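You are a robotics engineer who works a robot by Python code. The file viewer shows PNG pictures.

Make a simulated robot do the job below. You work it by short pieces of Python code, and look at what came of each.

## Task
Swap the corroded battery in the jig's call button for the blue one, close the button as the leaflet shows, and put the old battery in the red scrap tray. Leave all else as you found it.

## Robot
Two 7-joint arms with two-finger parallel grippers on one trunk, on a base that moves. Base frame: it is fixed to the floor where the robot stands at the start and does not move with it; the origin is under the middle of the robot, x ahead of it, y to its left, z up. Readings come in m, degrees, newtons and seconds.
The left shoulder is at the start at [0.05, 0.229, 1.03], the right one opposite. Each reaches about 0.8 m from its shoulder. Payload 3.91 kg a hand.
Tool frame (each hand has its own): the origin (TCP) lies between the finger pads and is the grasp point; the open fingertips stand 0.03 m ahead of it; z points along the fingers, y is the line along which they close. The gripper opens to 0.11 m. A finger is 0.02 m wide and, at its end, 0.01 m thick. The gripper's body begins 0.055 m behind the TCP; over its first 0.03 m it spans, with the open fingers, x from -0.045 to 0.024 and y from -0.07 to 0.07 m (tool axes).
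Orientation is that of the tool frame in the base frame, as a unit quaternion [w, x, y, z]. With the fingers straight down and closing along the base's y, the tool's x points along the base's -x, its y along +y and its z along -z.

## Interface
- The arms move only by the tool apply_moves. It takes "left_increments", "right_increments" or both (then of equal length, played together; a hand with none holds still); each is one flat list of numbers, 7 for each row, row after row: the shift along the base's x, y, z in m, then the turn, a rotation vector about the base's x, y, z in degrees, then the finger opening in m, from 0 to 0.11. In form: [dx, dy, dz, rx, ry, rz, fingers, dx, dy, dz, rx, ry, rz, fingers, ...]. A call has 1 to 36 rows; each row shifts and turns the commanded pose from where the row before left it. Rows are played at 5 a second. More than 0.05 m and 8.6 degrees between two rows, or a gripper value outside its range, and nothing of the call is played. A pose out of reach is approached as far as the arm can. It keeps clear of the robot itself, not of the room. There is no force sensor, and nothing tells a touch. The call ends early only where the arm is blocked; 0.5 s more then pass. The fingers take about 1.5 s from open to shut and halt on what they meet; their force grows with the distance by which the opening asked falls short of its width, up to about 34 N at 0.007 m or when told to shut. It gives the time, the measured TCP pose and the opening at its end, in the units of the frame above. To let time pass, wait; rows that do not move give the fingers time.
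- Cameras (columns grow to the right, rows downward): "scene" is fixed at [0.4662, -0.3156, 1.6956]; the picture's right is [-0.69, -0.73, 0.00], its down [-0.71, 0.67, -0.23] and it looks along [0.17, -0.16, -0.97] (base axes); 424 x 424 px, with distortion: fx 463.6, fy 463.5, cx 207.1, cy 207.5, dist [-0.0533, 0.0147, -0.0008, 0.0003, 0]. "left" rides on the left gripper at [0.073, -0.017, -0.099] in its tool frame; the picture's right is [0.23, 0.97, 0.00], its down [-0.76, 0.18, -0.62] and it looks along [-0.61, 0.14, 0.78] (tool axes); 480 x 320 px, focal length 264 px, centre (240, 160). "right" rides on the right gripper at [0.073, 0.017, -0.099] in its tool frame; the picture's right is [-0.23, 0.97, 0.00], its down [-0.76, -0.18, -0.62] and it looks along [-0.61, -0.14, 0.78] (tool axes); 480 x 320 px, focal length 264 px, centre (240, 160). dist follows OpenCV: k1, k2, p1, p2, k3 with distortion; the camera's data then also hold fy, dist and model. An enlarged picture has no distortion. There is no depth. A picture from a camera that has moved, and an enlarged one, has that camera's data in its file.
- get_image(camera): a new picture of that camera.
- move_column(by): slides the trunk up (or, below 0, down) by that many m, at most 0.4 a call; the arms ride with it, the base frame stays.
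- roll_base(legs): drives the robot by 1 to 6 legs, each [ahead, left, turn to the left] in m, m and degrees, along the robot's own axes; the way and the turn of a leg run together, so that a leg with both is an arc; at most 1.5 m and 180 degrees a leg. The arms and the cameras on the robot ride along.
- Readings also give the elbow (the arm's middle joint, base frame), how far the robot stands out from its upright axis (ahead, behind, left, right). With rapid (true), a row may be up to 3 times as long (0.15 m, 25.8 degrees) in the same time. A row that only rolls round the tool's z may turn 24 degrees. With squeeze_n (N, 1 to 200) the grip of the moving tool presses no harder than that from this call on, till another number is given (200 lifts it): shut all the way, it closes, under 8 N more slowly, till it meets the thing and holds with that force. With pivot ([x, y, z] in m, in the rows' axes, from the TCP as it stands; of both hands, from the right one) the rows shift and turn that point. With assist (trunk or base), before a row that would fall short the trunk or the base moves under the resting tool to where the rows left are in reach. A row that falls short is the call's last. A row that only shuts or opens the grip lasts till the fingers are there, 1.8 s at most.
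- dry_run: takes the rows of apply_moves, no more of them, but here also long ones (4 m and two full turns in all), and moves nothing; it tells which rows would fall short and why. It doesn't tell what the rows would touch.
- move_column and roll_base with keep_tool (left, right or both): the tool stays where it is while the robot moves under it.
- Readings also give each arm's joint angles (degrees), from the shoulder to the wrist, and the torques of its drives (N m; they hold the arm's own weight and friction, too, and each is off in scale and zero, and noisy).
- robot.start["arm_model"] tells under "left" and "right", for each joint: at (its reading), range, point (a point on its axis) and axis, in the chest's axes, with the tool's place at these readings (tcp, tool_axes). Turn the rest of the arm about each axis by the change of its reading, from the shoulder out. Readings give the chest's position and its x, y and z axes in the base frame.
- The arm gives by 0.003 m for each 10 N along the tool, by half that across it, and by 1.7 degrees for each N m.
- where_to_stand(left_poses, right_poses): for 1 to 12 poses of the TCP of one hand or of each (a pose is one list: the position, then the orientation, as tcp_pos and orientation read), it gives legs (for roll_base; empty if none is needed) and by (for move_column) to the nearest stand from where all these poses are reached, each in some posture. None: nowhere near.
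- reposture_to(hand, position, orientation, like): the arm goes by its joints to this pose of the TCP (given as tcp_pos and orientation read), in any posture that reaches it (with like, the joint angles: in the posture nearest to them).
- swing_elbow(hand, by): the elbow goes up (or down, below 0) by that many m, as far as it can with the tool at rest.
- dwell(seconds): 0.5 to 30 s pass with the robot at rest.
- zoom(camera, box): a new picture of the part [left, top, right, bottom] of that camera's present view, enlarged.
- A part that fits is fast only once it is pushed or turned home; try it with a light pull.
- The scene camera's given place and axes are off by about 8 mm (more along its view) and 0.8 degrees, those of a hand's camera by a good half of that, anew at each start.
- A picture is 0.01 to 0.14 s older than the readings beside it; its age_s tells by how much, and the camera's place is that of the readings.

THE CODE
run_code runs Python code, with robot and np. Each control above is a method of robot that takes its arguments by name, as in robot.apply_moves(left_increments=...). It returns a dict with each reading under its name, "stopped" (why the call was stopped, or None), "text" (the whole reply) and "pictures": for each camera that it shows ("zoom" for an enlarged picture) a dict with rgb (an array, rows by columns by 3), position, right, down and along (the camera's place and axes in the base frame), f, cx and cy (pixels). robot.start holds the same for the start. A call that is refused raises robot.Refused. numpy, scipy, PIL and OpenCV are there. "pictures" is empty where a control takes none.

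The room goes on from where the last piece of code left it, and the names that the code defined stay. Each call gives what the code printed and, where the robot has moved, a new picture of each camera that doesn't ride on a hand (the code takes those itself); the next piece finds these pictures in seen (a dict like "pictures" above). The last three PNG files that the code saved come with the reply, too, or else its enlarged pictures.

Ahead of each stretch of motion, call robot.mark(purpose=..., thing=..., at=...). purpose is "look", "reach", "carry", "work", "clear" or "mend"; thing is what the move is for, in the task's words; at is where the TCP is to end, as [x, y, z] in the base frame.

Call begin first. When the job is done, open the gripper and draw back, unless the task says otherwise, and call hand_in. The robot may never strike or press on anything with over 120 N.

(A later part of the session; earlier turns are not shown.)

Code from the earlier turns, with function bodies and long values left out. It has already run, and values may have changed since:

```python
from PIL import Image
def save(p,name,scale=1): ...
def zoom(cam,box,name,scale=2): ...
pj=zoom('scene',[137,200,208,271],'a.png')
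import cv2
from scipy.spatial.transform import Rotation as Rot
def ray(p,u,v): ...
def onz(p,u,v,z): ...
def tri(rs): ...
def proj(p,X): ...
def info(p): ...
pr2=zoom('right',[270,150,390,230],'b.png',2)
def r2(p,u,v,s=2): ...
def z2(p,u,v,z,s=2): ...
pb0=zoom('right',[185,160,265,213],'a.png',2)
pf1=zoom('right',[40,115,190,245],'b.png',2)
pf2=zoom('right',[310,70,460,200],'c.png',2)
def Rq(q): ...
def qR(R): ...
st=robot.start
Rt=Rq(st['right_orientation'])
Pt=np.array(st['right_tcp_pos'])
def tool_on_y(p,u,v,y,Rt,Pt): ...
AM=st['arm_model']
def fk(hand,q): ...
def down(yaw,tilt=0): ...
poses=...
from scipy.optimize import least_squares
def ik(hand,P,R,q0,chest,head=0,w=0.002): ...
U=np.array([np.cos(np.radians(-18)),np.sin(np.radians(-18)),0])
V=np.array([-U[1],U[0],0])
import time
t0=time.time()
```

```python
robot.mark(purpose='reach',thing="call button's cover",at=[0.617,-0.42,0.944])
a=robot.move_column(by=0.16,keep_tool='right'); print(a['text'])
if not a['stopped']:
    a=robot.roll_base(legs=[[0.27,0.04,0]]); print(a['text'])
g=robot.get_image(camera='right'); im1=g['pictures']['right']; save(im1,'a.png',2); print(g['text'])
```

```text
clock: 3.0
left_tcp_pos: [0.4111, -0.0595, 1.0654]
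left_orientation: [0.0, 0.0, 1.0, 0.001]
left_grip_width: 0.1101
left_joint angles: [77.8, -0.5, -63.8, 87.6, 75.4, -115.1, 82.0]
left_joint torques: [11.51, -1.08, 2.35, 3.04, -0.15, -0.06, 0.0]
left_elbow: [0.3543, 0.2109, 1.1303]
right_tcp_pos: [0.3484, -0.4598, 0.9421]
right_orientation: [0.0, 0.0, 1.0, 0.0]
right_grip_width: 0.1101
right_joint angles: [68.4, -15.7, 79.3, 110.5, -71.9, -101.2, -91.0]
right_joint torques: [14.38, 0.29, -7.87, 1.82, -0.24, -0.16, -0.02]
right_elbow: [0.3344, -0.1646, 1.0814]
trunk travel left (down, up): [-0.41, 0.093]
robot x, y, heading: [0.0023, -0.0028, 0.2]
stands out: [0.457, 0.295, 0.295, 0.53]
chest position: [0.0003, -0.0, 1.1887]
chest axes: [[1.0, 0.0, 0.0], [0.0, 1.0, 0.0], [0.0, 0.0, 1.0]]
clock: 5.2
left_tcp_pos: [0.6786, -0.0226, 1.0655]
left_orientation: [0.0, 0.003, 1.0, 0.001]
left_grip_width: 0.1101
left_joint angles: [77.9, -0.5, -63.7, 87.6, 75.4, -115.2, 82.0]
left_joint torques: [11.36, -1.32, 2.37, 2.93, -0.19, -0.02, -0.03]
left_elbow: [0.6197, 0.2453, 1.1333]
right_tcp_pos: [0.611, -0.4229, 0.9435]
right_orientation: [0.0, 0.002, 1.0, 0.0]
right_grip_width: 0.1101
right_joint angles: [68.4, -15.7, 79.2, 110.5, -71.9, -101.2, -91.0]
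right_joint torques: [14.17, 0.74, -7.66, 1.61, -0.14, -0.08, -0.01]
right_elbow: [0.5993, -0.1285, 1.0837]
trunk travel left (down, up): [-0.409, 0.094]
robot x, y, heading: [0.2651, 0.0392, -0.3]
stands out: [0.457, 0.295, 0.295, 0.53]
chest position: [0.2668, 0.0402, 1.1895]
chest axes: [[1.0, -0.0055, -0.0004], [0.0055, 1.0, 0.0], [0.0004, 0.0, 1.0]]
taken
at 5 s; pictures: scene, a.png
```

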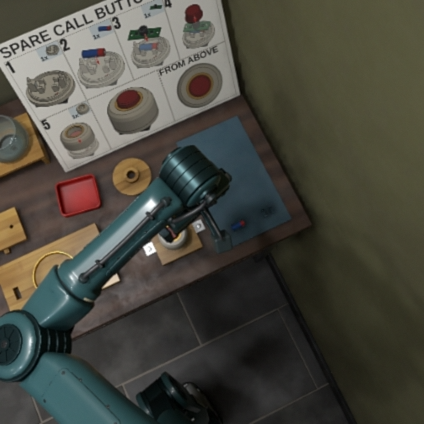

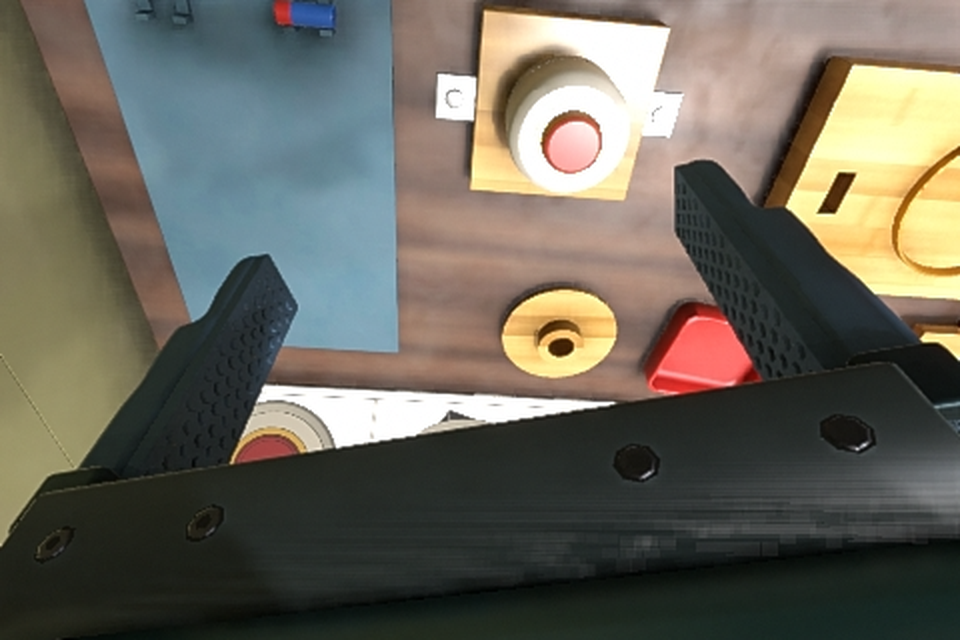

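```python
print(info(im1)); print(g.keys())
v1j=zoom('right',[205,0,355,100],'a.png',2)
v1b=zoom('right',[60,0,180,80],'b.png',2)
v1t=zoom('right',[180,110,390,250],'c.png',2)
print(info(v1j))
for k in ('right',):
    p,r,pts=fk(k,a[k+'_joint angles']); C=np.array(a['chest axes']).T
    print(C@p+a['chest position'], C.T@p+a['chest position'])
```

```text
{'position': array([ 0.5393, -0.4034,  1.043 ]), 'right': array([ 0.2327,  0.9726, -0.0015]), 'down': array([ 0.761 , -0.1811,  0.623 ]), 'along': array([ 0.6057, -0.1461, -0.7822]), 'f': 263.5, 'cx': 240.0, 'cy': 160.0, 'age_s': 0.045}
dict_keys(['stopped', 'text', 'taken', 'pictures'])
{'position': array([ 0.5393, -0.4034,  1.043 ]), 'right': array([ 0.2327,  0.9726, -0.0015]), 'down': array([ 0.761 , -0.1811,  0.623 ]), 'along': array([ 0.6057, -0.1461, -0.7822]), 'f': 843.1, 'cx': 112.0, 'cy': 512.0, 'age_s': 0.045}
[ 0.6117 -0.4217  0.9436] [ 0.6169 -0.4179  0.9439]
at 5 s; pictures: a.png, b.png, c.png
```

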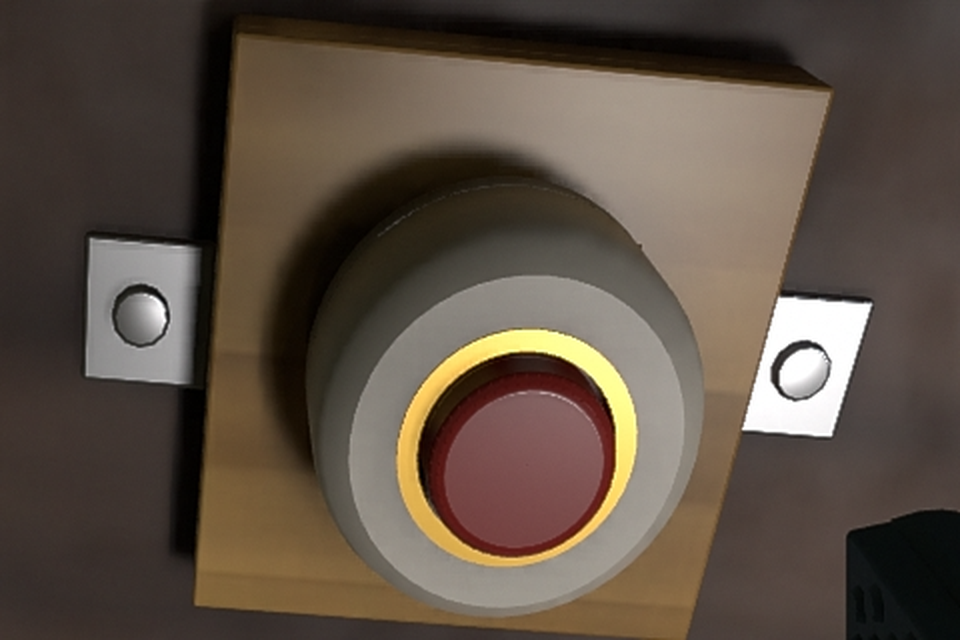

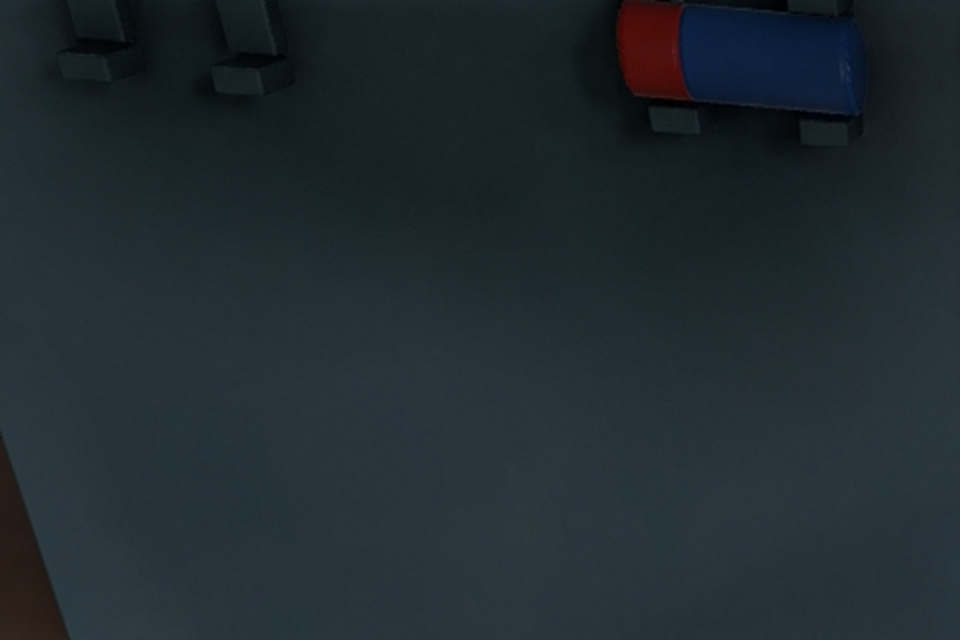

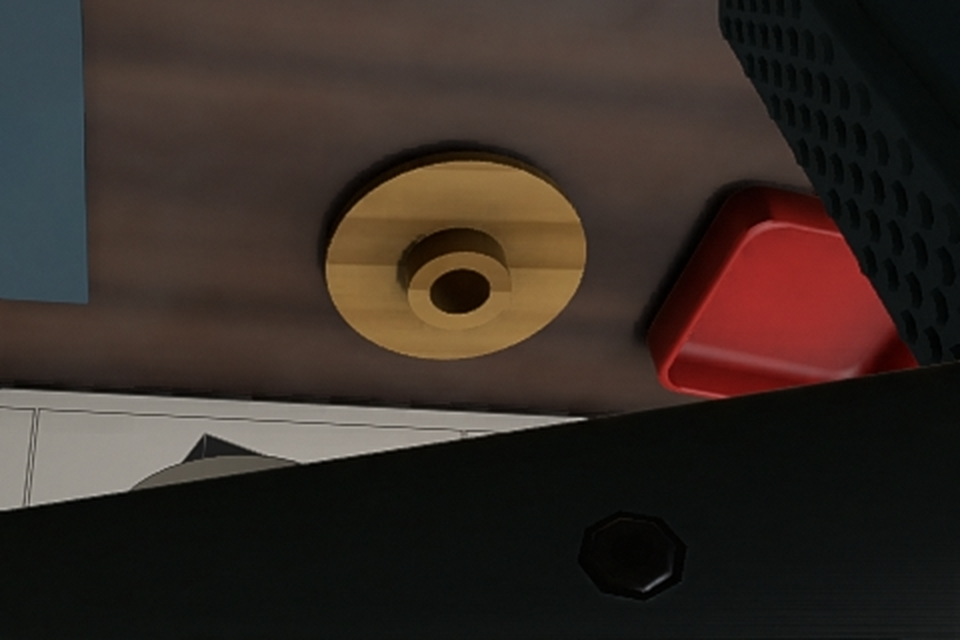

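```python
print('jig c (hand-hand)',tri([r2(v1j,236,33),r2(pr2,280,337)]))
print('tab (hand-hand)',tri([r2(v1j,89,237),r2(pr2,121,388)]))
print('bat (hand-hand)',tri([r2(v1b,742,55),r2(pb0,768,364)]))
for n,uv,uv2 in [('c',(236,33),(783,556)),('d',(833,90),(306,779)),('b',(195,605),(567,93)),('ring',(517,447),(422,390)),('cap',(521,468),(417,380))]:
    print(n,tri([r2(v1j,*uv),r2(pj,*uv2)]))
for z in (0.760,0.765,0.77):
    c,d,b=[z2(v1j,*uv,z) for uv in [(236,33),(833,90),(195,605)]]
    print(z,c,d,b,np.linalg.norm(c-d),np.linalg.norm(c-b),'centre',(d+b)/2, np.degrees(np.arctan2(*(b-c)[1::-1])),np.degrees(np.arctan2(*(d-c)[1::-1])))
for z in (0.79,0.795,0.80,0.805): print(z,z2(v1j,517,445,z))
```

```text
jig c (hand-hand) (array([ 0.579 , -0.4114,  0.7572]), [0.0002, 0.0002])
tab (hand-hand) (array([ 0.6046, -0.4427,  0.7405]), [0.0001, 0.0001])
bat (hand-hand) (array([ 0.5611, -0.4953,  0.7518]), [0.0005, 0.0005])
c (array([ 0.5853, -0.4121,  0.6819]), [0.0046, 0.0046])
d (array([ 0.6071, -0.3199,  0.7393]), [0.0044, 0.0044])
b (array([ 0.6514, -0.4317,  0.7878]), [0.0038, 0.0038])
ring (array([ 0.6319, -0.3789,  0.7963]), [0.0045, 0.0045])
cap (array([ 0.6325, -0.3791,  0.8029]), [0.0046, 0.0046])
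0.76 [ 0.5787 -0.4115  0.76  ] [ 0.6065 -0.3268  0.76  ] [ 0.6638 -0.4391  0.76  ] 0.08916578945938328 0.08946687119529985 centre [ 0.6352 -0.3829  0.76  ] -17.91829102393861 71.80629230055067
0.765 [ 0.578  -0.4114  0.765 ] [ 0.6053 -0.3282  0.765 ] [ 0.6616 -0.4384  0.765 ] 0.08759042215444723 0.08788618442506492 centre [ 0.6335 -0.3833  0.765 ] -17.918291023938615 71.80629230055064
0.77 [ 0.5773 -0.4112  0.77  ] [ 0.6041 -0.3295  0.77  ] [ 0.6594 -0.4378  0.77  ] 0.08601505484951116 0.08630549765482987 centre [ 0.6318 -0.3837  0.77  ] -17.918291023938608 71.80629230055067
0.79 [ 0.6369 -0.3819  0.79  ]
0.795 [ 0.635  -0.3823  0.795 ]
0.8 [ 0.6331 -0.3827  0.8   ]
0.805 [ 0.6311 -0.3831  0.805 ]
at 5 s; pictures: none, as the robot has not moved
```

```python
from scipy.spatial.transform import Slerp
class H: pass
cur=H(); cur.P=np.array([0.6124,-0.4223,0.944]); cur.R=down(-0.315); cur.g=0.11
LOG=[]
def rows_for(wps,P=None,R=None,g=None,step=0.03,ang=7.5):
    P=cur.P.copy() if P is None else P; R=cur.R if R is None else R; g=cur.g if g is None else g
    rows=[]
    for w in wps:
        P1=np.array(w.get('P',P),float); R1=w.get('R',R); g1=w.get('g',g)
        rv=(R1*R.inv()).as_rotvec(degrees=True)
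        n=w.get('n') or max(1,int(np.ceil(max(np.linalg.norm(P1-P)/w.get('step',step),np.linalg.norm(rv)/ang)-1e-6)))
        for i in range(n):
            rows.append(list((P1-P)/n)+list(rv/n)+[g+(g1-g)*(i+1)/n])
        P,R,g=P1,R1,g1
    return rows,P,R,g
def flat(rows): return [float(x) for r in rows for x in r]
def go(wps,dry=False,quiet=False,**kw):
    rows,P,R,g=rows_for(wps)
    if dry:
        d=robot.dry_run(right_increments=flat(rows)); print(len(rows),d['text']); return d
    a=robot.apply_moves(right_increments=flat(rows),**kw)
    cur.P,cur.R,cur.g=P,R,g; cur.a=a
    Rm=Rq(a['right_orientation'])
    p,r,_=fk('right',a['right_joint angles']); C=np.array(a['chest axes']).T
    print('rows',len(rows),'stopped',a['stopped'],'| cmd',P,'read-cmd mm',np.round((np.array(a['right_tcp_pos'])-P)*1e3,1),'fk-cmd',np.round((C@p+a['chest position']-P)*1e3,1),'rot',np.round((Rm*R.inv()).as_rotvec(degrees=True),2),'grip',a['right_grip_width'])
    print('  q',a['right_joint angles'],'tq',a['right_joint torques'],'elbow',a['right_elbow'],'chest',a['chest position'])
    if a['stopped']: print(a['text'])
    LOG.append((P.copy(),R,g,a))
    return a
CAMP=np.array([0.0732,0.0185,-0.0987])
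CAMR=Rot.from_matrix(np.array([[-0.2274,0.9738,0],[-0.7615,-0.178,-0.6231],[-0.607,-0.1415,0.7821]]).T)
def camR(p): return Rot.from_matrix(np.array([p['right'],p['down'],p['along']]).T)
def toolpose(p):
    R=camR(p)*CAMR.inv(); return np.array(p['position'])-R.apply(CAMP),R
def shot(name='a.png'):
    p=robot.get_image(camera='right')['pictures']['right']; save(p,name,2)
    P,R=toolpose(p); print('cam-derived - cmd mm',np.round((P-cur.P)*1e3,1),np.round((R*cur.R.inv()).as_rotvec(degrees=True),2)); return p
print(toolpose(im1)[0],(toolpose(im1)[1]*cur.R.inv()).as_rotvec(degrees=True))
go([dict(P=[0.625,-0.40,0.915],R=down(36),g=0.095),dict(P=[0.636,-0.383,0.87],R=down(72),g=0.08),dict(P=[0.636,-0.383,0.80])],dry=True)
robot.mark(purpose='reach',thing="call button's cover",at=[0.636,-0.383,0.80])
go([dict(P=[0.625,-0.40,0.915],R=down(36),g=0.095)])
im2=shot()
```

```text
[ 0.6123 -0.4224  0.9443] [-0.0885  0.0342  0.0039]
13 every row is in reach
rows 5 stopped None | cmd [ 0.625 -0.4    0.915] read-cmd mm [-0.9  1.5 -2.5] fk-cmd [-1.5  1.9 -1.6] rot [-0.14  0.07  0.  ] grip 0.0948
  q [61.7, -19.6, 76.7, 110.1, -65.9, -101.4, -121.3] tq [13.29, 0.85, -7.63, 1.88, 0.0, -0.13, -0.03] elbow [0.5809, -0.107, 1.0503] chest [0.267, 0.0403, 1.1895]
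cam-derived - cmd mm [-2.2  0.5 -1.2] [-0.08  0.06  0.2 ]
at 7 s; pictures: scene, a.png
```

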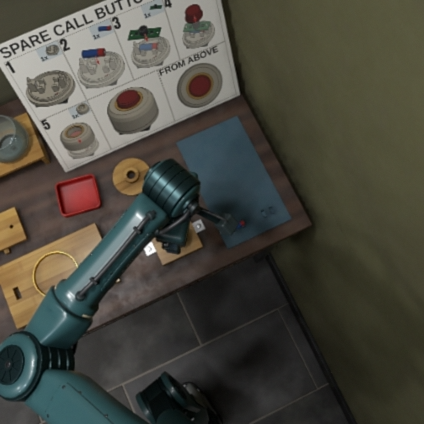

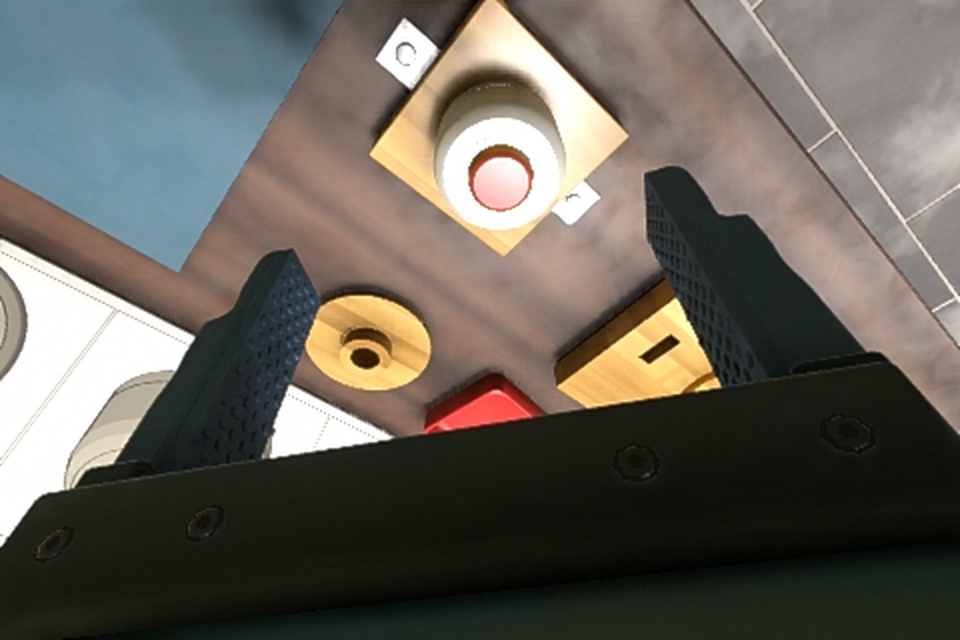

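```python
v2j=zoom('right',[150,0,345,130],'a.png',2)
v2f1=zoom('right',[105,110,185,163],'f1.png',2)
v2f2=zoom('right',[295,75,375,128],'f2.png',2)
W=np.hstack([v2f1['rgb'],v2f2['rgb']]); Image.fromarray(W).resize((1920,640),Image.LANCZOS).save('b.png')
v2=dict(P=cur.P.copy(),R=cur.R,g=cur.a['right_grip_width'])
go([dict(P=[0.637,-0.383,0.86],R=down(72),g=0.08)])
im3=shot('c.png')
```

```text
rows 5 stopped None | cmd [ 0.637 -0.383  0.86 ] read-cmd mm [-1.5  0.3 -0.1] fk-cmd [-1.1  1.5  0.7] rot [-0.35 -0.11  0.02] grip 0.08
  q [47.3, -20.0, 68.4, 106.2, -52.2, -103.1, -146.2] tq [12.6, 0.08, -6.24, 4.15, 0.01, -0.02, -0.02] elbow [0.5414, -0.1013, 0.9911] chest [0.267, 0.0404, 1.1899]
cam-derived - cmd mm [-0.6  1.2  1.4] [-0.31 -0.11 -0.03]
at 8 s; pictures: scene, f2.png, b.png, c.png
```

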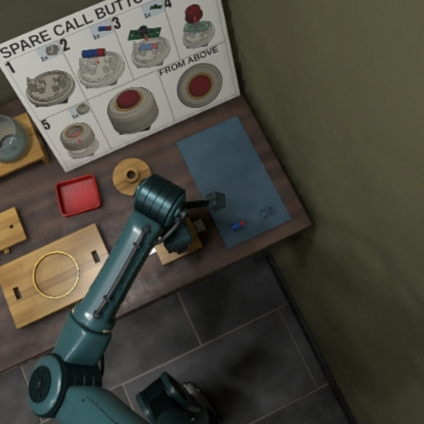

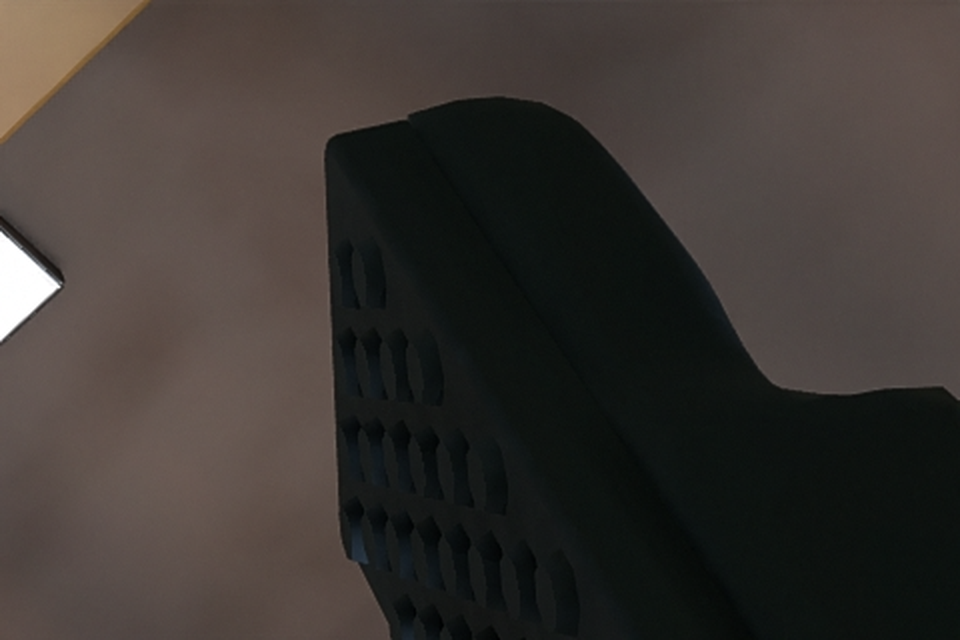

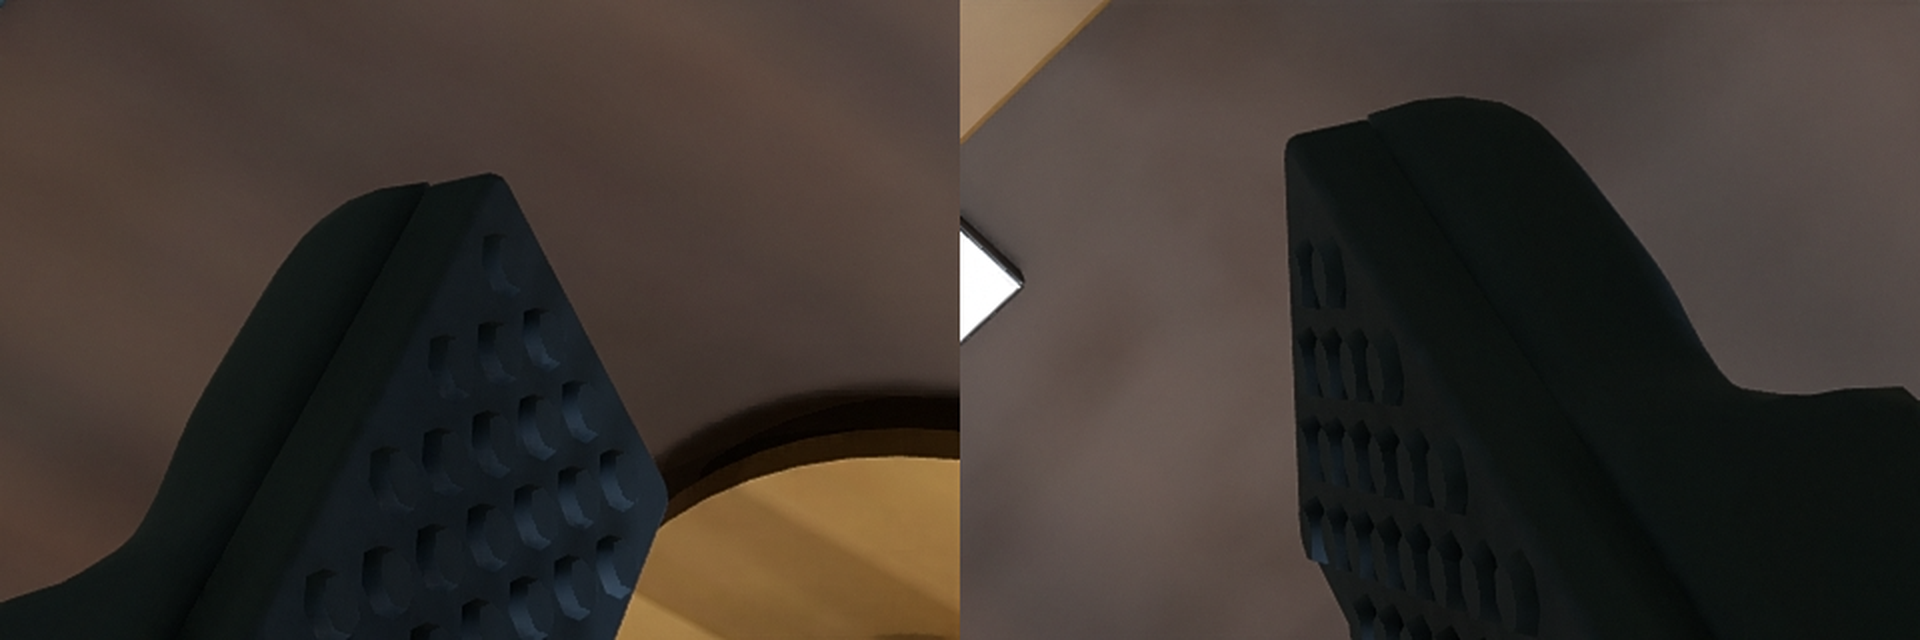

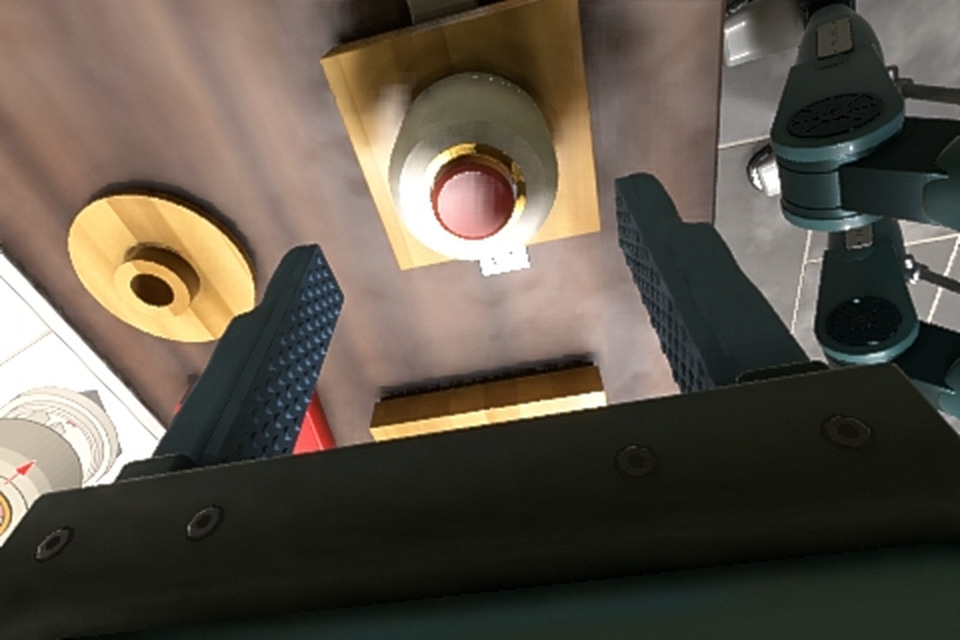

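```python
save(v2j,'a.png',2)
v3j=zoom('right',[130,0,340,140],'b.png',2)
v3f1=robot.zoom(camera='right',box=[120,110,200,163])['pictures']['zoom']
v3f2=robot.zoom(camera='right',box=[280,78,360,131])['pictures']['zoom']
W=np.hstack([v3f1['rgb'],v3f2['rgb']]); Image.fromarray(W).resize((1920,640),Image.LANCZOS).save('c.png')
v3=dict(P=cur.P.copy(),R=cur.R,g=cur.a['right_grip_width'])
print(info(v3f1),info(v3f2),info(v3j))
```

```text
{'position': array([ 0.596 , -0.4451,  0.9604]), 'right': array([-0.8556,  0.5177, -0.0043]), 'down': array([0.4037, 0.6725, 0.6202]), 'along': array([ 0.324 ,  0.529 , -0.7843]), 'f': 1580.8, 'cx': 720.0, 'cy': 301.0, 'age_s': 0.043} {'position': array([ 0.596 , -0.4451,  0.9604]), 'right': array([-0.8556,  0.5177, -0.0043]), 'down': array([0.4037, 0.6725, 0.6202]), 'along': array([ 0.324 ,  0.529 , -0.7843]), 'f': 1580.8, 'cx': -240.0, 'cy': 493.0, 'age_s': 0.043} {'position': array([ 0.596 , -0.4451,  0.9604]), 'right': array([-0.8556,  0.5177, -0.0043]), 'down': array([0.4037, 0.6725, 0.6202]), 'along': array([ 0.324 ,  0.529 , -0.7843]), 'f': 602.2, 'cx': 251.4, 'cy': 365.7, 'age_s': 0.043}
at 8 s; pictures: a.png, b.png, c.png
```

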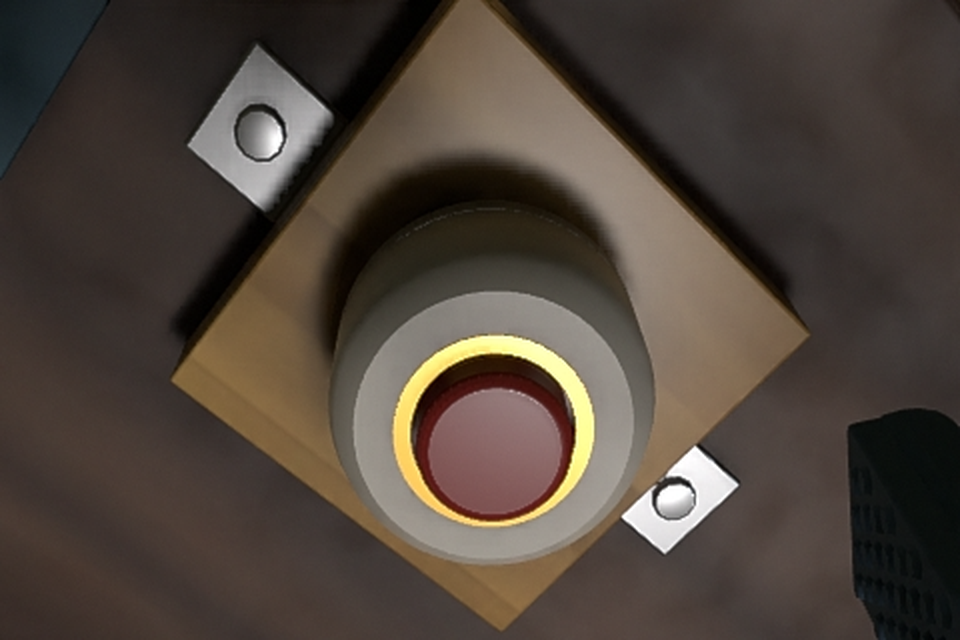

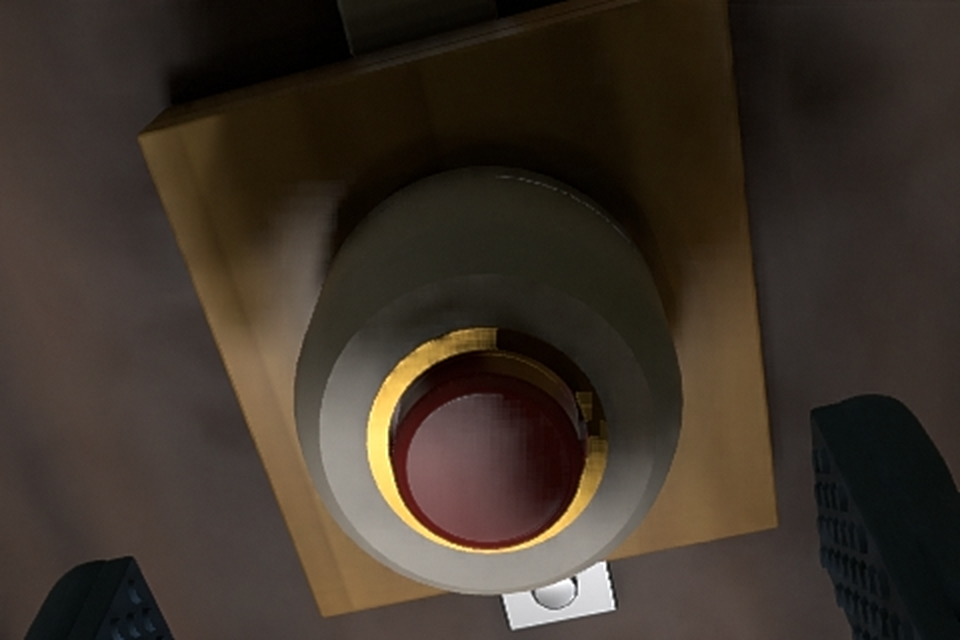

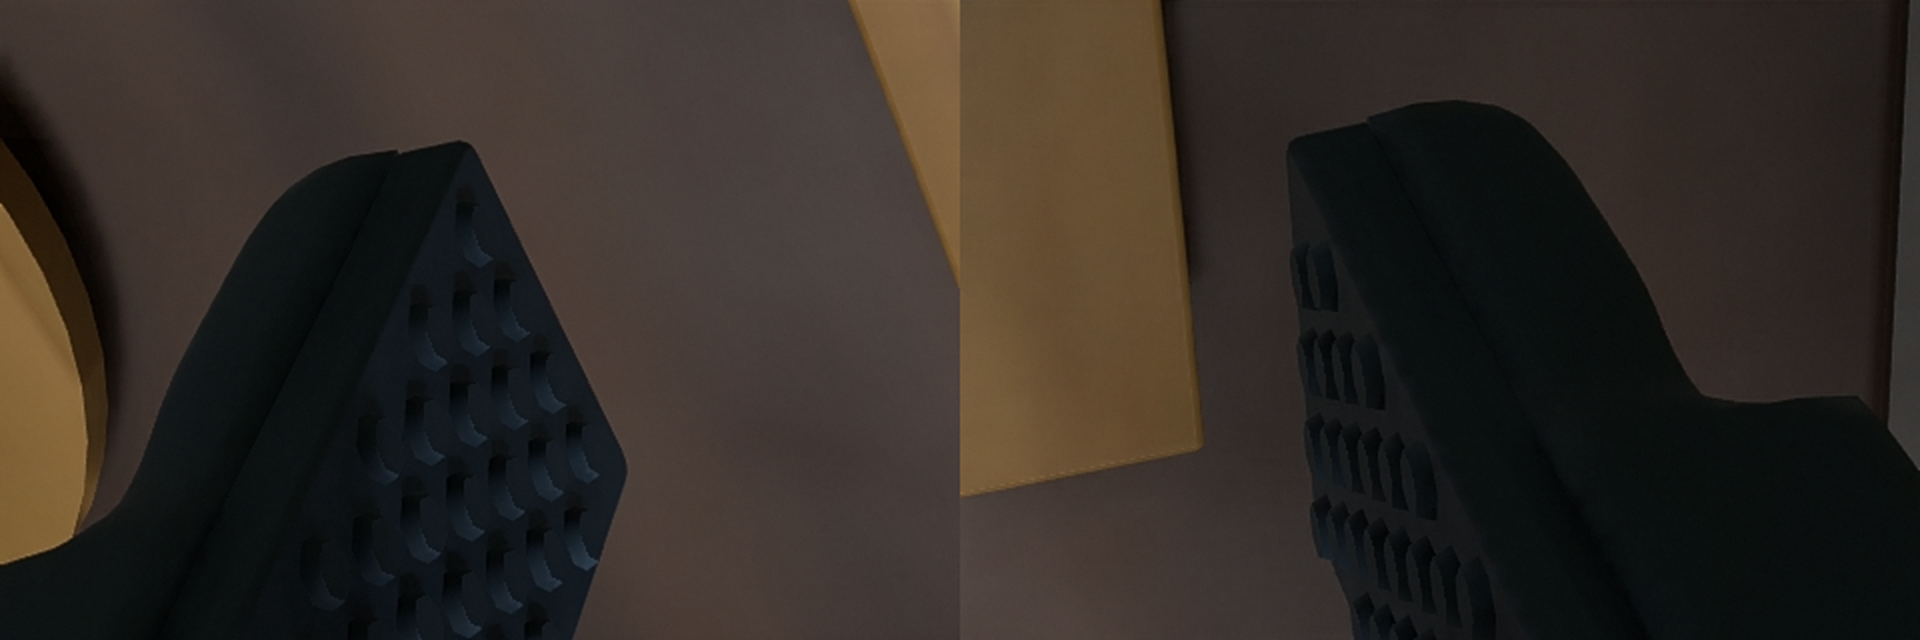

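```python
from scipy.ndimage import map_coordinates, gaussian_filter
def c2(u,v): return np.array([(u+0.5)/2,(v+0.5)/2])
def prj(p,pose,X):  # pose=(camera pos, camera Rot); continuous pixel coords
    d=pose[1].inv().apply(np.array(X)-pose[0]); return np.array([p['cx'],p['cy']])+p['f']*d[...,:2]/d[...,2:3]
def back(p,pose,uv,z):
    uv=np.atleast_2d(uv); d=pose[1].apply(np.c_[(uv[:,0]-p['cx'])/p['f'],(uv[:,1]-p['cy'])/p['f'],np.ones(len(uv))])
    return pose[0]+d*((z-pose[0][2])/d[:,2:3])
def circ(c,r,a0=0,a1=360,n=90):
    t=np.radians(np.linspace(a0,a1,n,endpoint=False)); return np.array(c)+r*np.c_[np.cos(t),np.sin(t),0*t]
def edges(p,pts,w=4,thr=4,sign=0):
    img=gaussian_filter(p['rgb'].astype(float),(0.6,0.6,0)); T=np.gradient(pts,axis=0); T/=np.linalg.norm(T,axis=1)[:,None]; N=np.c_[-T[:,1],T[:,0]]
    s=np.arange(-w,w+.01,0.25); out=[]
    for q,n in zip(pts,N):
        xy=q+s[:,None]*n-0.5
        if xy.min()<1 or xy[:,0].max()>img.shape[1]-2 or xy[:,1].max()>img.shape[0]-2: continue
        pr_=np.stack([map_coordinates(img[...,c],[xy[:,1],xy[:,0]],order=1) for c in range(3)],1)
        G=np.gradient(pr_,0.25,axis=0); gm=np.linalg.norm(G,axis=1) if sign==0 else np.maximum(sign*G.sum(1)/1.7,0)
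        gm=gaussian_filter(gm,1.5); i=gm.argmax()
        if gm[i]<thr or i<2 or i>len(s)-3: continue
        j=slice(max(0,i-3),i+4); out.append(q+n*(s[j]*gm[j]).sum()/gm[j].sum())
    return np.array(out)
views={'0':pr2,'1':v1j,'2':v2j,'3':v3j}
obs=[('1',v1j,'c',(236,33)),('1',v1j,'d',(833,90)),('1',v1j,'b',(195,605)),('2',v2j,'b',(172,380)),('2',v2j,'d',(810,334)),('2',v2j,'a',(502,631)),('3',v3j,'b',(138,136)),('3',v3j,'a',(323,617)),('3',v3j,'d',(778,526)),('0',pr2,'c',(280,337)),
('1',v1j,'t1',(87,236)),('0',pr2,'t1',(121,388)),('2',v2j,'t1',(257,43)),('1',v1j,'t2',(85,377)),('2',v2j,'t2',(187,145)),('1',v1j,'t3',(873,303)),('2',v2j,'t3',(739,485)),('3',v3j,'t3',(617,610)),('1',v1j,'t4',(832,436)),('2',v2j,'t4',(666,553)),('3',v3j,'t4',(512,630))]
fobs=[(pf1,1,-1,.1101,(574,58)),(v2f1,1,-1,.0948,(498,172)),(v3f1,1,-1,.080,(468,138)),(pf1,-1,-1,.1101,(648,188)),(v2f1,-1,-1,.0948,(670,497)),(v3f1,-1,-1,.080,(629,467)),(pf2,1,1,.1101,(257,66)),(v2f2,1,1,.0948,(325,137)),(v3f2,1,1,.08,(327,139)),(v2f2,-1,1,.0948,(341,550)),(v3f2,-1,1,.08,(354,547))]
def jigpts(j):
    cx,cy,z,yaw,hu,hv,tz,tu,tv=j; u=np.array([np.cos(yaw),np.sin(yaw),0]);v=np.array([-u[1],u[0],0]);c=np.array([cx,cy,z]);t=np.array([cx,cy,tz])
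    return dict(a=c+hu*u+hv*v,b=c+hu*u-hv*v,c=c-hu*u-hv*v,d=c-hu*u+hv*v,t1=t-tu*u-tv*v,t2=t+tu*u-tv*v,t3=t-tu*u+tv*v,t4=t+tu*u+tv*v)
keys=list(views); rep={k:toolpose(views[k]) for k in keys}
cobs=[]
def unpack(x):
    he=(CAMP+x[0:3],Rot.from_rotvec(x[3:6])*CAMR); tp={}
    for i,k in enumerate(keys):
        d=x[23+6*i:29+6*i]; tp[k]=(rep[k][0]+d[:3],Rot.from_rotvec(d[3:])*rep[k][1])
    cp={k:(tp[k][0]+tp[k][1].apply(he[0]),tp[k][1]*he[1]) for k in keys}
    return he,tp,cp
def res(x):
    he,tp,cp=unpack(x); J=jigpts(x[8:17]); r=[]
    for k,p,n,uv in obs: r+=list((prj(p,cp[k],J[n])-c2(*uv))/0.6)
    for p,sx,sy,g_,uv in fobs: r+=list((prj(p,he,[sx*x[6],sy*g_/2,x[7]])-c2(*uv))/(p['f']/1000))
    for k,p,ci,E in cobs:
        X=back(p,cp[k],E,x[19+2*ci]); r+=list((np.linalg.norm(X[:,:2]-x[17:19],axis=1)-x[20+2*ci])/0.0003)
    r+=list(x[0:3]/0.004)+list(x[3:6]/np.radians(0.5))+[(x[6]-0.0098)/0.001,(x[7]-0.03)/0.001]
    r+=list((x[17:23]-x0[17:23])/0.05)
    for i in range(len(keys)): d=x[23+6*i:29+6*i]; r+=list(d[:3]/0.0007)+list(d[3:]/np.radians(0.12))
    return np.array(r)
x0=np.r_[np.zeros(6),0.0098,0.03,0.636,-0.383,0.7575,np.radians(-18),0.045,0.045,0.741,0.011,0.065,0.636,-0.383,0.793,0.0175,0.793,0.024,np.zeros(6*len(keys))]
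s=least_squares(res,x0,x_scale=0.001,loss='soft_l1'); x=s.x
print('he',x[:3]*1e3,np.degrees(x[3:6]),'finger',x[6:8],'jig',x[8:17],np.degrees(x[11])); print(np.round(s.fun[:2*len(obs)+2*len(fobs)],1)); print(x[23:].reshape(-1,6)*[1e3,1e3,1e3,57.3,57.3,57.3])
he,tp,cp=unpack(x)
for z in (0.79,0.794,0.798):
    print(z,[back(p,cp[k],c2(*uv),z)[0] for k,p,uv in [('1',v1j,(517,445)),('2',v2j,(494,429)),('3',v3j,(488,436))]])
```

```text
he [-2.4541  0.8276  2.6334] [-0.0589  0.1206 -0.1368] finger [0.0097 0.0299] jig [ 0.6373 -0.3803  0.7548 -0.3106  0.045   0.045   0.7383  0.0114  0.067 ] -17.79600656328798
[ 0.3  1.1  0.3 -1.3 -0.2 -0.4  0.1 -0.2  0.3  0.3 -0.3 -0.2 -0.1  0.2
  0.2 -0.   0.4 -0.2 -0.2  0.2  0.5  0.5  0.2 -0.1 -0.1 -0.3 -1.  -0.6
  0.   0.2 -0.2 -0.1  0.5  0.1 -0.5 -0.4  0.3  0.4 -0.7  0.5  0.1 -0.2
 -1.2 -0.9  0.4 -1.1  0.6 -0.4 -0.7  1.9  0.3  0.6  0.7  1.5  1.6 -0.2
 -0.4  1.9 -0.8  1.9 -0.5 -3.1  0.1 -3.4]
[[ 0.1673 -0.089   0.1141 -0.0012 -0.0294 -0.0094]
 [-0.3469  0.696  -0.0071  0.0566  0.0352  0.0354]
 [ 0.7292  0.2448  0.5172  0.0534 -0.0461 -0.0982]
 [-0.4148 -1.5269 -0.7817 -0.0935  0.0214  0.0442]]
0.79 [array([ 0.6374, -0.3798,  0.79  ]), array([ 0.6373, -0.3802,  0.79  ]), array([ 0.637 , -0.3805,  0.79  ])]
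0.794 [array([ 0.6359, -0.3802,  0.794 ]), array([ 0.6358, -0.381 ,  0.794 ]), array([ 0.636 , -0.3821,  0.794 ])]
0.798 [array([ 0.6344, -0.3805,  0.798 ]), array([ 0.6343, -0.3818,  0.798 ]), array([ 0.635 , -0.3836,  0.798 ])]
at 8 s; pictures: none, as the robot has not moved
```

```python
x0=x.copy(); x0[17:23]=[0.6373,-0.3802,0.790,0.0175,0.7897,0.024]
cobs=[]
for k in '123':
    p=views[k]
    for ci in (0,1):
        E=edges(p,prj(p,cp[k],circ([x0[17],x0[18],x0[19+2*ci]],x0[20+2*ci],n=60)),w=4,thr=3); cobs.append((k,p,ci,E))
s=least_squares(res,x0,x_scale=0.001,loss='soft_l1'); x=s.x
print('he',x[:3]*1e3,np.degrees(x[3:6]),'finger',x[6:8],'jig',x[8:17],np.degrees(x[11]),'circ',x[17:23]); print(x[23:].reshape(-1,6)*[1e3,1e3,1e3,57.3,57.3,57.3])
he,tp,cp=unpack(x); HE=he; JIG=jigpts(x[8:17]); BC=x[17:19].copy(); JZ=x[10]; JYAW=np.degrees(x[11])
def overlay(p,pose,curves,name,scale=2,gain=1.0,pts=None):
    im=np.clip(np.array(Image.fromarray(p['rgb']).resize((int(p['rgb'].shape[1]*scale),int(p['rgb'].shape[0]*scale)),Image.LANCZOS)).astype(float)*gain,0,255).astype(np.uint8)
    cols=[(0,255,0),(0,255,255),(255,0,255),(255,255,0),(255,128,0),(128,128,255)]
    for i,Cv in enumerate(curves):
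        for q in prj(p,pose,np.atleast_2d(Cv))*scale-0.5:
            if np.abs(q).max()<5000: cv2.circle(im,(int(round(q[0])),int(round(q[1]))),1,cols[i%6],-1)
    if name: Image.fromarray(im).save(name)
    return im
cv=[circ([*BC,x[19]],x[20]),circ([*BC,x[21]],x[22]),circ([*BC,0.783],0.030),circ([*BC,0.760],0.030),circ([*BC,0.7955],0.0115)]
overlay(v3j,cp['3'],cv,'a.png',gain=1.8); overlay(v1j,cp['1'],cv,'b.png',gain=1.3)
print(tp['3'][0],cur.P,(tp['3'][1]*cur.R.inv()).as_rotvec(degrees=True))
```

```text
he [-1.0662  0.9468  3.4171] [-0.0082 -0.5104 -0.1365] finger [0.0097 0.0298] jig [ 0.6369 -0.3808  0.7594 -0.3117  0.0442  0.0442  0.7439  0.0112  0.0658] -17.857844986690687 circ [ 0.637  -0.3808  0.7944  0.0172  0.795   0.0243]
[[ 0.4783  0.1545  0.3074  0.0317 -0.097   0.0319]
 [-1.0444  0.3491 -0.2819  0.1587 -0.002   0.0159]
 [ 0.7312  0.1886  0.3924 -0.0618 -0.0174 -0.1113]
 [-0.3584 -1.665  -0.4263 -0.0502 -0.0243  0.0611]]
[ 0.6361 -0.3834  0.861 ] [ 0.637 -0.383  0.86 ] [-0.3638 -0.1336  0.0295]
at 8 s; pictures: a.png, b.png
```

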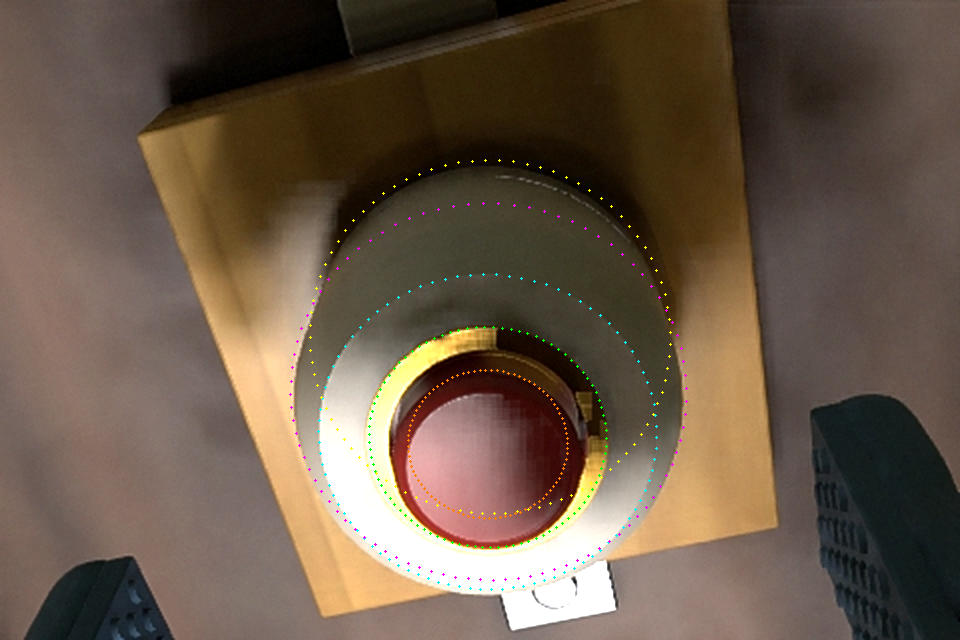

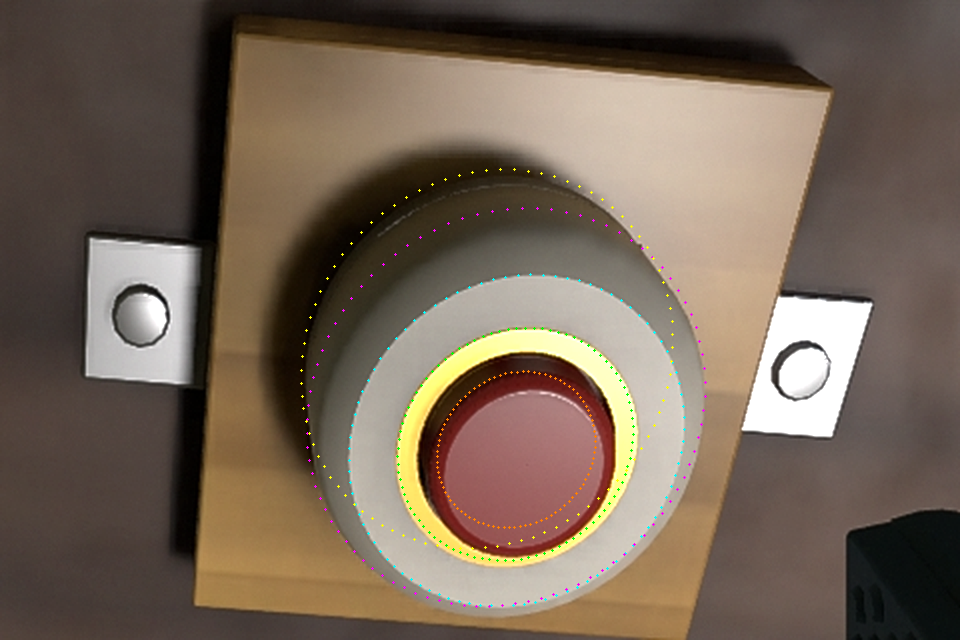

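```python
def chan(p,fn):
    a=p['rgb'].astype(float); c=fn(a[...,0],a[...,1],a[...,2]); q=dict(p); q['rgb']=np.stack([c,c,c],-1); return q
cobs=[]; x0=np.r_[np.zeros(6),0.0098,0.03,0.636,-0.383,0.7575,np.radians(-18),0.045,0.045,0.741,0.011,0.065,0.6373,-0.3802,0.790,0.0175,0.7897,0.0245,np.zeros(6*len(keys))]
x=least_squares(res,x0,x_scale=0.001,loss='soft_l1').x; x[17:23]=x0[17:23]; he,tp,cp=unpack(x)
for it in range(2):
    cobs=[]
    for k in '123':
        p=views[k]
        pts=prj(p,cp[k],circ([x[17],x[18],x[19]],x[20],n=60))
        q=chan(p,lambda r,g_,b:r-b)
        E1=edges(q,pts,w=4,thr=15,sign=1);E2=edges(q,pts,w=4,thr=15,sign=-1)
        # outer edge: yellowness falls outward
        T=np.gradient(pts,axis=0); outw=np.sign(np.mean(np.sum(np.c_[-T[:,1],T[:,0]]*(pts-pts.mean(0)),1)))
        E=E2 if outw>0 else E1
        cobs.append((k,p,0,E))
        if k!='3':
            E=edges(p,prj(p,cp[k],circ([x[17],x[18],x[21]],x[22],n=60)),w=3-it,thr=6); cobs.append((k,p,1,E))
    print([len(c[3]) for c in cobs])
    s=least_squares(res,x,x_scale=0.001,loss='cauchy'); x=s.x; he,tp,cp=unpack(x)
    print('he',x[:3]*1e3,np.degrees(x[3:6]),'finger',x[6:8],'jig',x[8:17],np.degrees(x[11]),'circ',x[17:23]); print(x[23:].reshape(-1,6)*[1e3,1e3,1e3,57.3,57.3,57.3])
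HE=he; JIG=jigpts(x[8:17]); BC=x[17:19].copy(); JZ=x[10]; JYAW=np.degrees(x[11])
cv=[circ([*BC,x[19]],x[20]),circ([*BC,x[21]],x[22]),circ([*BC,JZ+0.027],0.030),circ([*BC,JZ+0.005],0.030),circ([*BC,JZ+0.042],0.0115)]
overlay(v3j,cp['3'],cv,'a.png',gain=1.8); overlay(v1j,cp['1'],cv,'b.png',gain=1.3)
print(tp['3'][0],cur.P,(tp['3'][1]*cur.R.inv()).as_rotvec(degrees=True))
```

```text
[43, 32, 49, 40, 24]
he [-2.8532  0.8777  2.5929] [-0.1102  0.1762  0.0278] finger [0.0095 0.0299] jig [ 0.6379 -0.3808  0.7543 -0.3135  0.045   0.0451  0.7378  0.0114  0.067 ] -17.961625287897267 circ [ 0.6378 -0.3809  0.7927  0.0177  0.7922  0.0246]
[[ 0.115   0.001   0.0729  0.0031 -0.0241  0.0059]
 [-0.3412  0.1983  0.0019  0.0394 -0.0103  0.0207]
 [ 1.3882 -0.0064  0.3397 -0.0386  0.0258 -0.1265]
 [-0.1213 -2.562  -0.6882 -0.0164 -0.0058  0.0388]]
[60, 60, 60, 60, 46]
he [-2.8706  0.7947  2.5629] [-0.1395  0.1857  0.0185] finger [0.0095 0.0299] jig [ 0.6379 -0.3807  0.7543 -0.3133  0.0451  0.0451  0.7378  0.0115  0.067 ] -17.951797680968973 circ [ 0.6378 -0.3809  0.7928  0.0177  0.7923  0.0246]
[[ 0.12   -0.0147  0.0822 -0.0008 -0.0294  0.0058]
 [-0.2767  0.1677  0.068   0.0434  0.0002  0.0251]
 [ 1.4504  0.0342  0.1972 -0.031   0.0221 -0.1147]
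 [-0.1592 -2.5625 -0.5056 -0.0154 -0.0029  0.0298]]
[ 0.6363 -0.3843  0.8609] [ 0.637 -0.383  0.86 ] [-0.3291 -0.1122 -0.0018]
at 8 s; pictures: a.png, b.png
```

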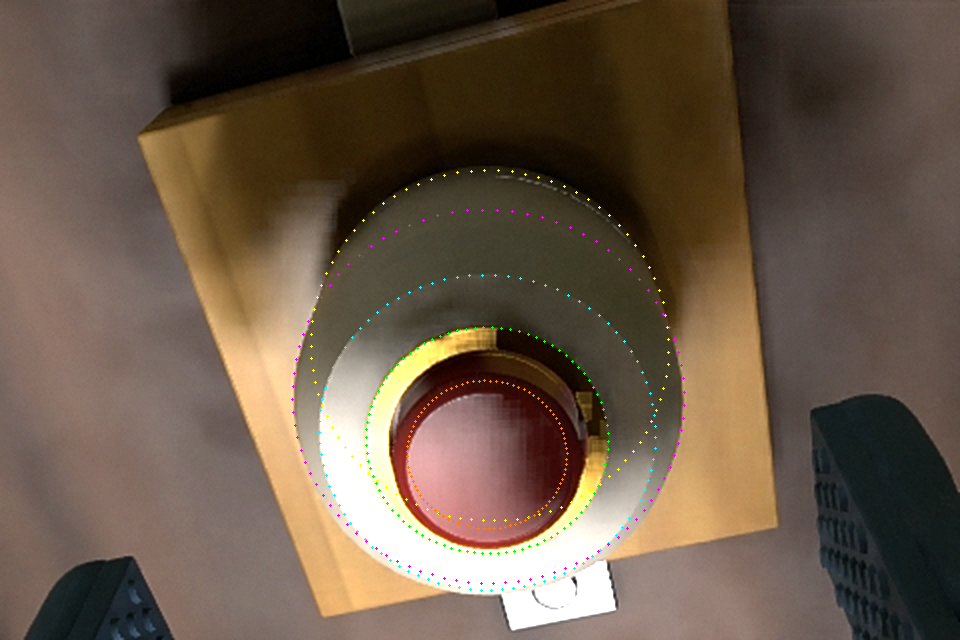

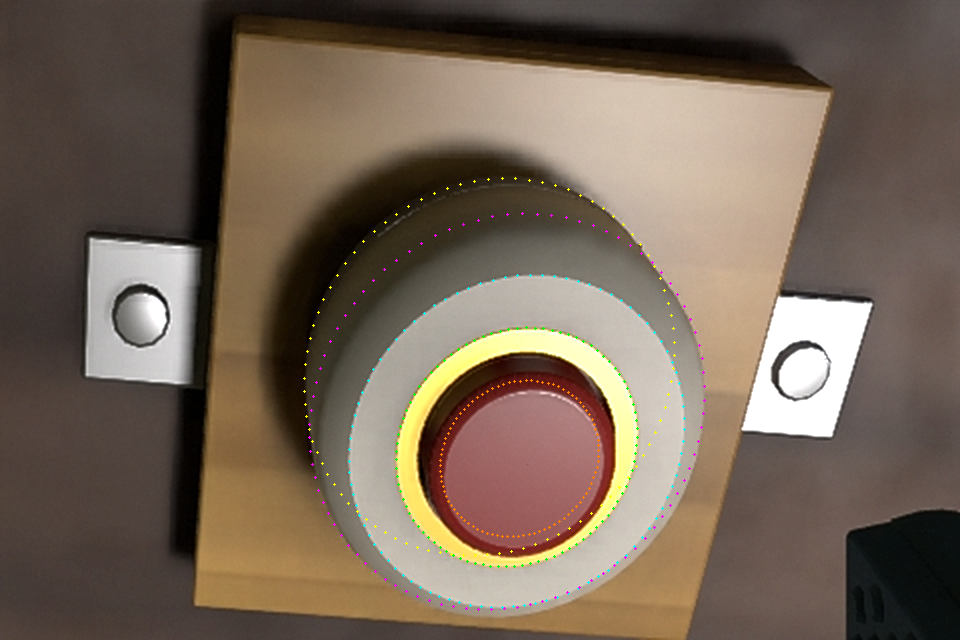

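```python
U=np.array([np.cos(np.radians(JYAW)),np.sin(np.radians(JYAW)),0]);V=np.array([-U[1],U[0],0]); Z=np.array([0,0,1.])
def seg(a,b,n=25,t0=0.04,t1=0.96): t=np.linspace(t0,t1,n)[:,None]; return np.array(a)*(1-t)+np.array(b)*t
def campose(T): return (T[0]+T[1].apply(HE[0]),T[1]*HE[1])
def curve_res(p,pose,Cv,E):
    Q=prj(p,pose,Cv); i=np.argmin(((E[:,None]-Q[None])**2).sum(-1),1); i0=np.clip(i-1,0,len(Q)-1); i1=np.clip(i+1,0,len(Q)-1)
    T=Q[i1]-Q[i0]; T/=np.linalg.norm(T,axis=1)[:,None]; d=E-Q[i]; return d[:,0]*T[:,1]-d[:,1]*T[:,0]
OFF=np.array([-0.0007,-0.0013,0.0009])
go([dict(P=np.array([*BC,0.797])-OFF,g=0.074,step=0.022)])
im4=shot('a.png'); v4j=zoom('right',[120,40,375,210],'b.png',2)
T4=(cur.P+OFF,toolpose(v4j)[1])
jl=[seg(JIG[i],JIG[j]) for i,j in ('ab','bc','cd','da')]
overlay(v4j,campose(T4),cv[:2]+jl,'b.png',gain=1.5)
```

```text
rows 3 stopped None | cmd [ 0.6385 -0.3796  0.7961] read-cmd mm [-2.  -0.4 -2. ] fk-cmd [-1.9  0.7 -0.6] rot [-0.25 -0.04  0.02] grip 0.0744
  q [40.0, -19.6, 68.9, 99.6, -44.2, -96.2, -140.6] tq [12.03, 0.32, -5.87, 4.43, -0.02, -0.04, 0.01] elbow [0.5136, -0.1044, 0.9664] chest [0.2672, 0.0396, 1.1901]
cam-derived - cmd mm [-2.   0.9 -1.1] [-0.29 -0.06  0.18]
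at 9 s; pictures: scene, a.png, b.png
```

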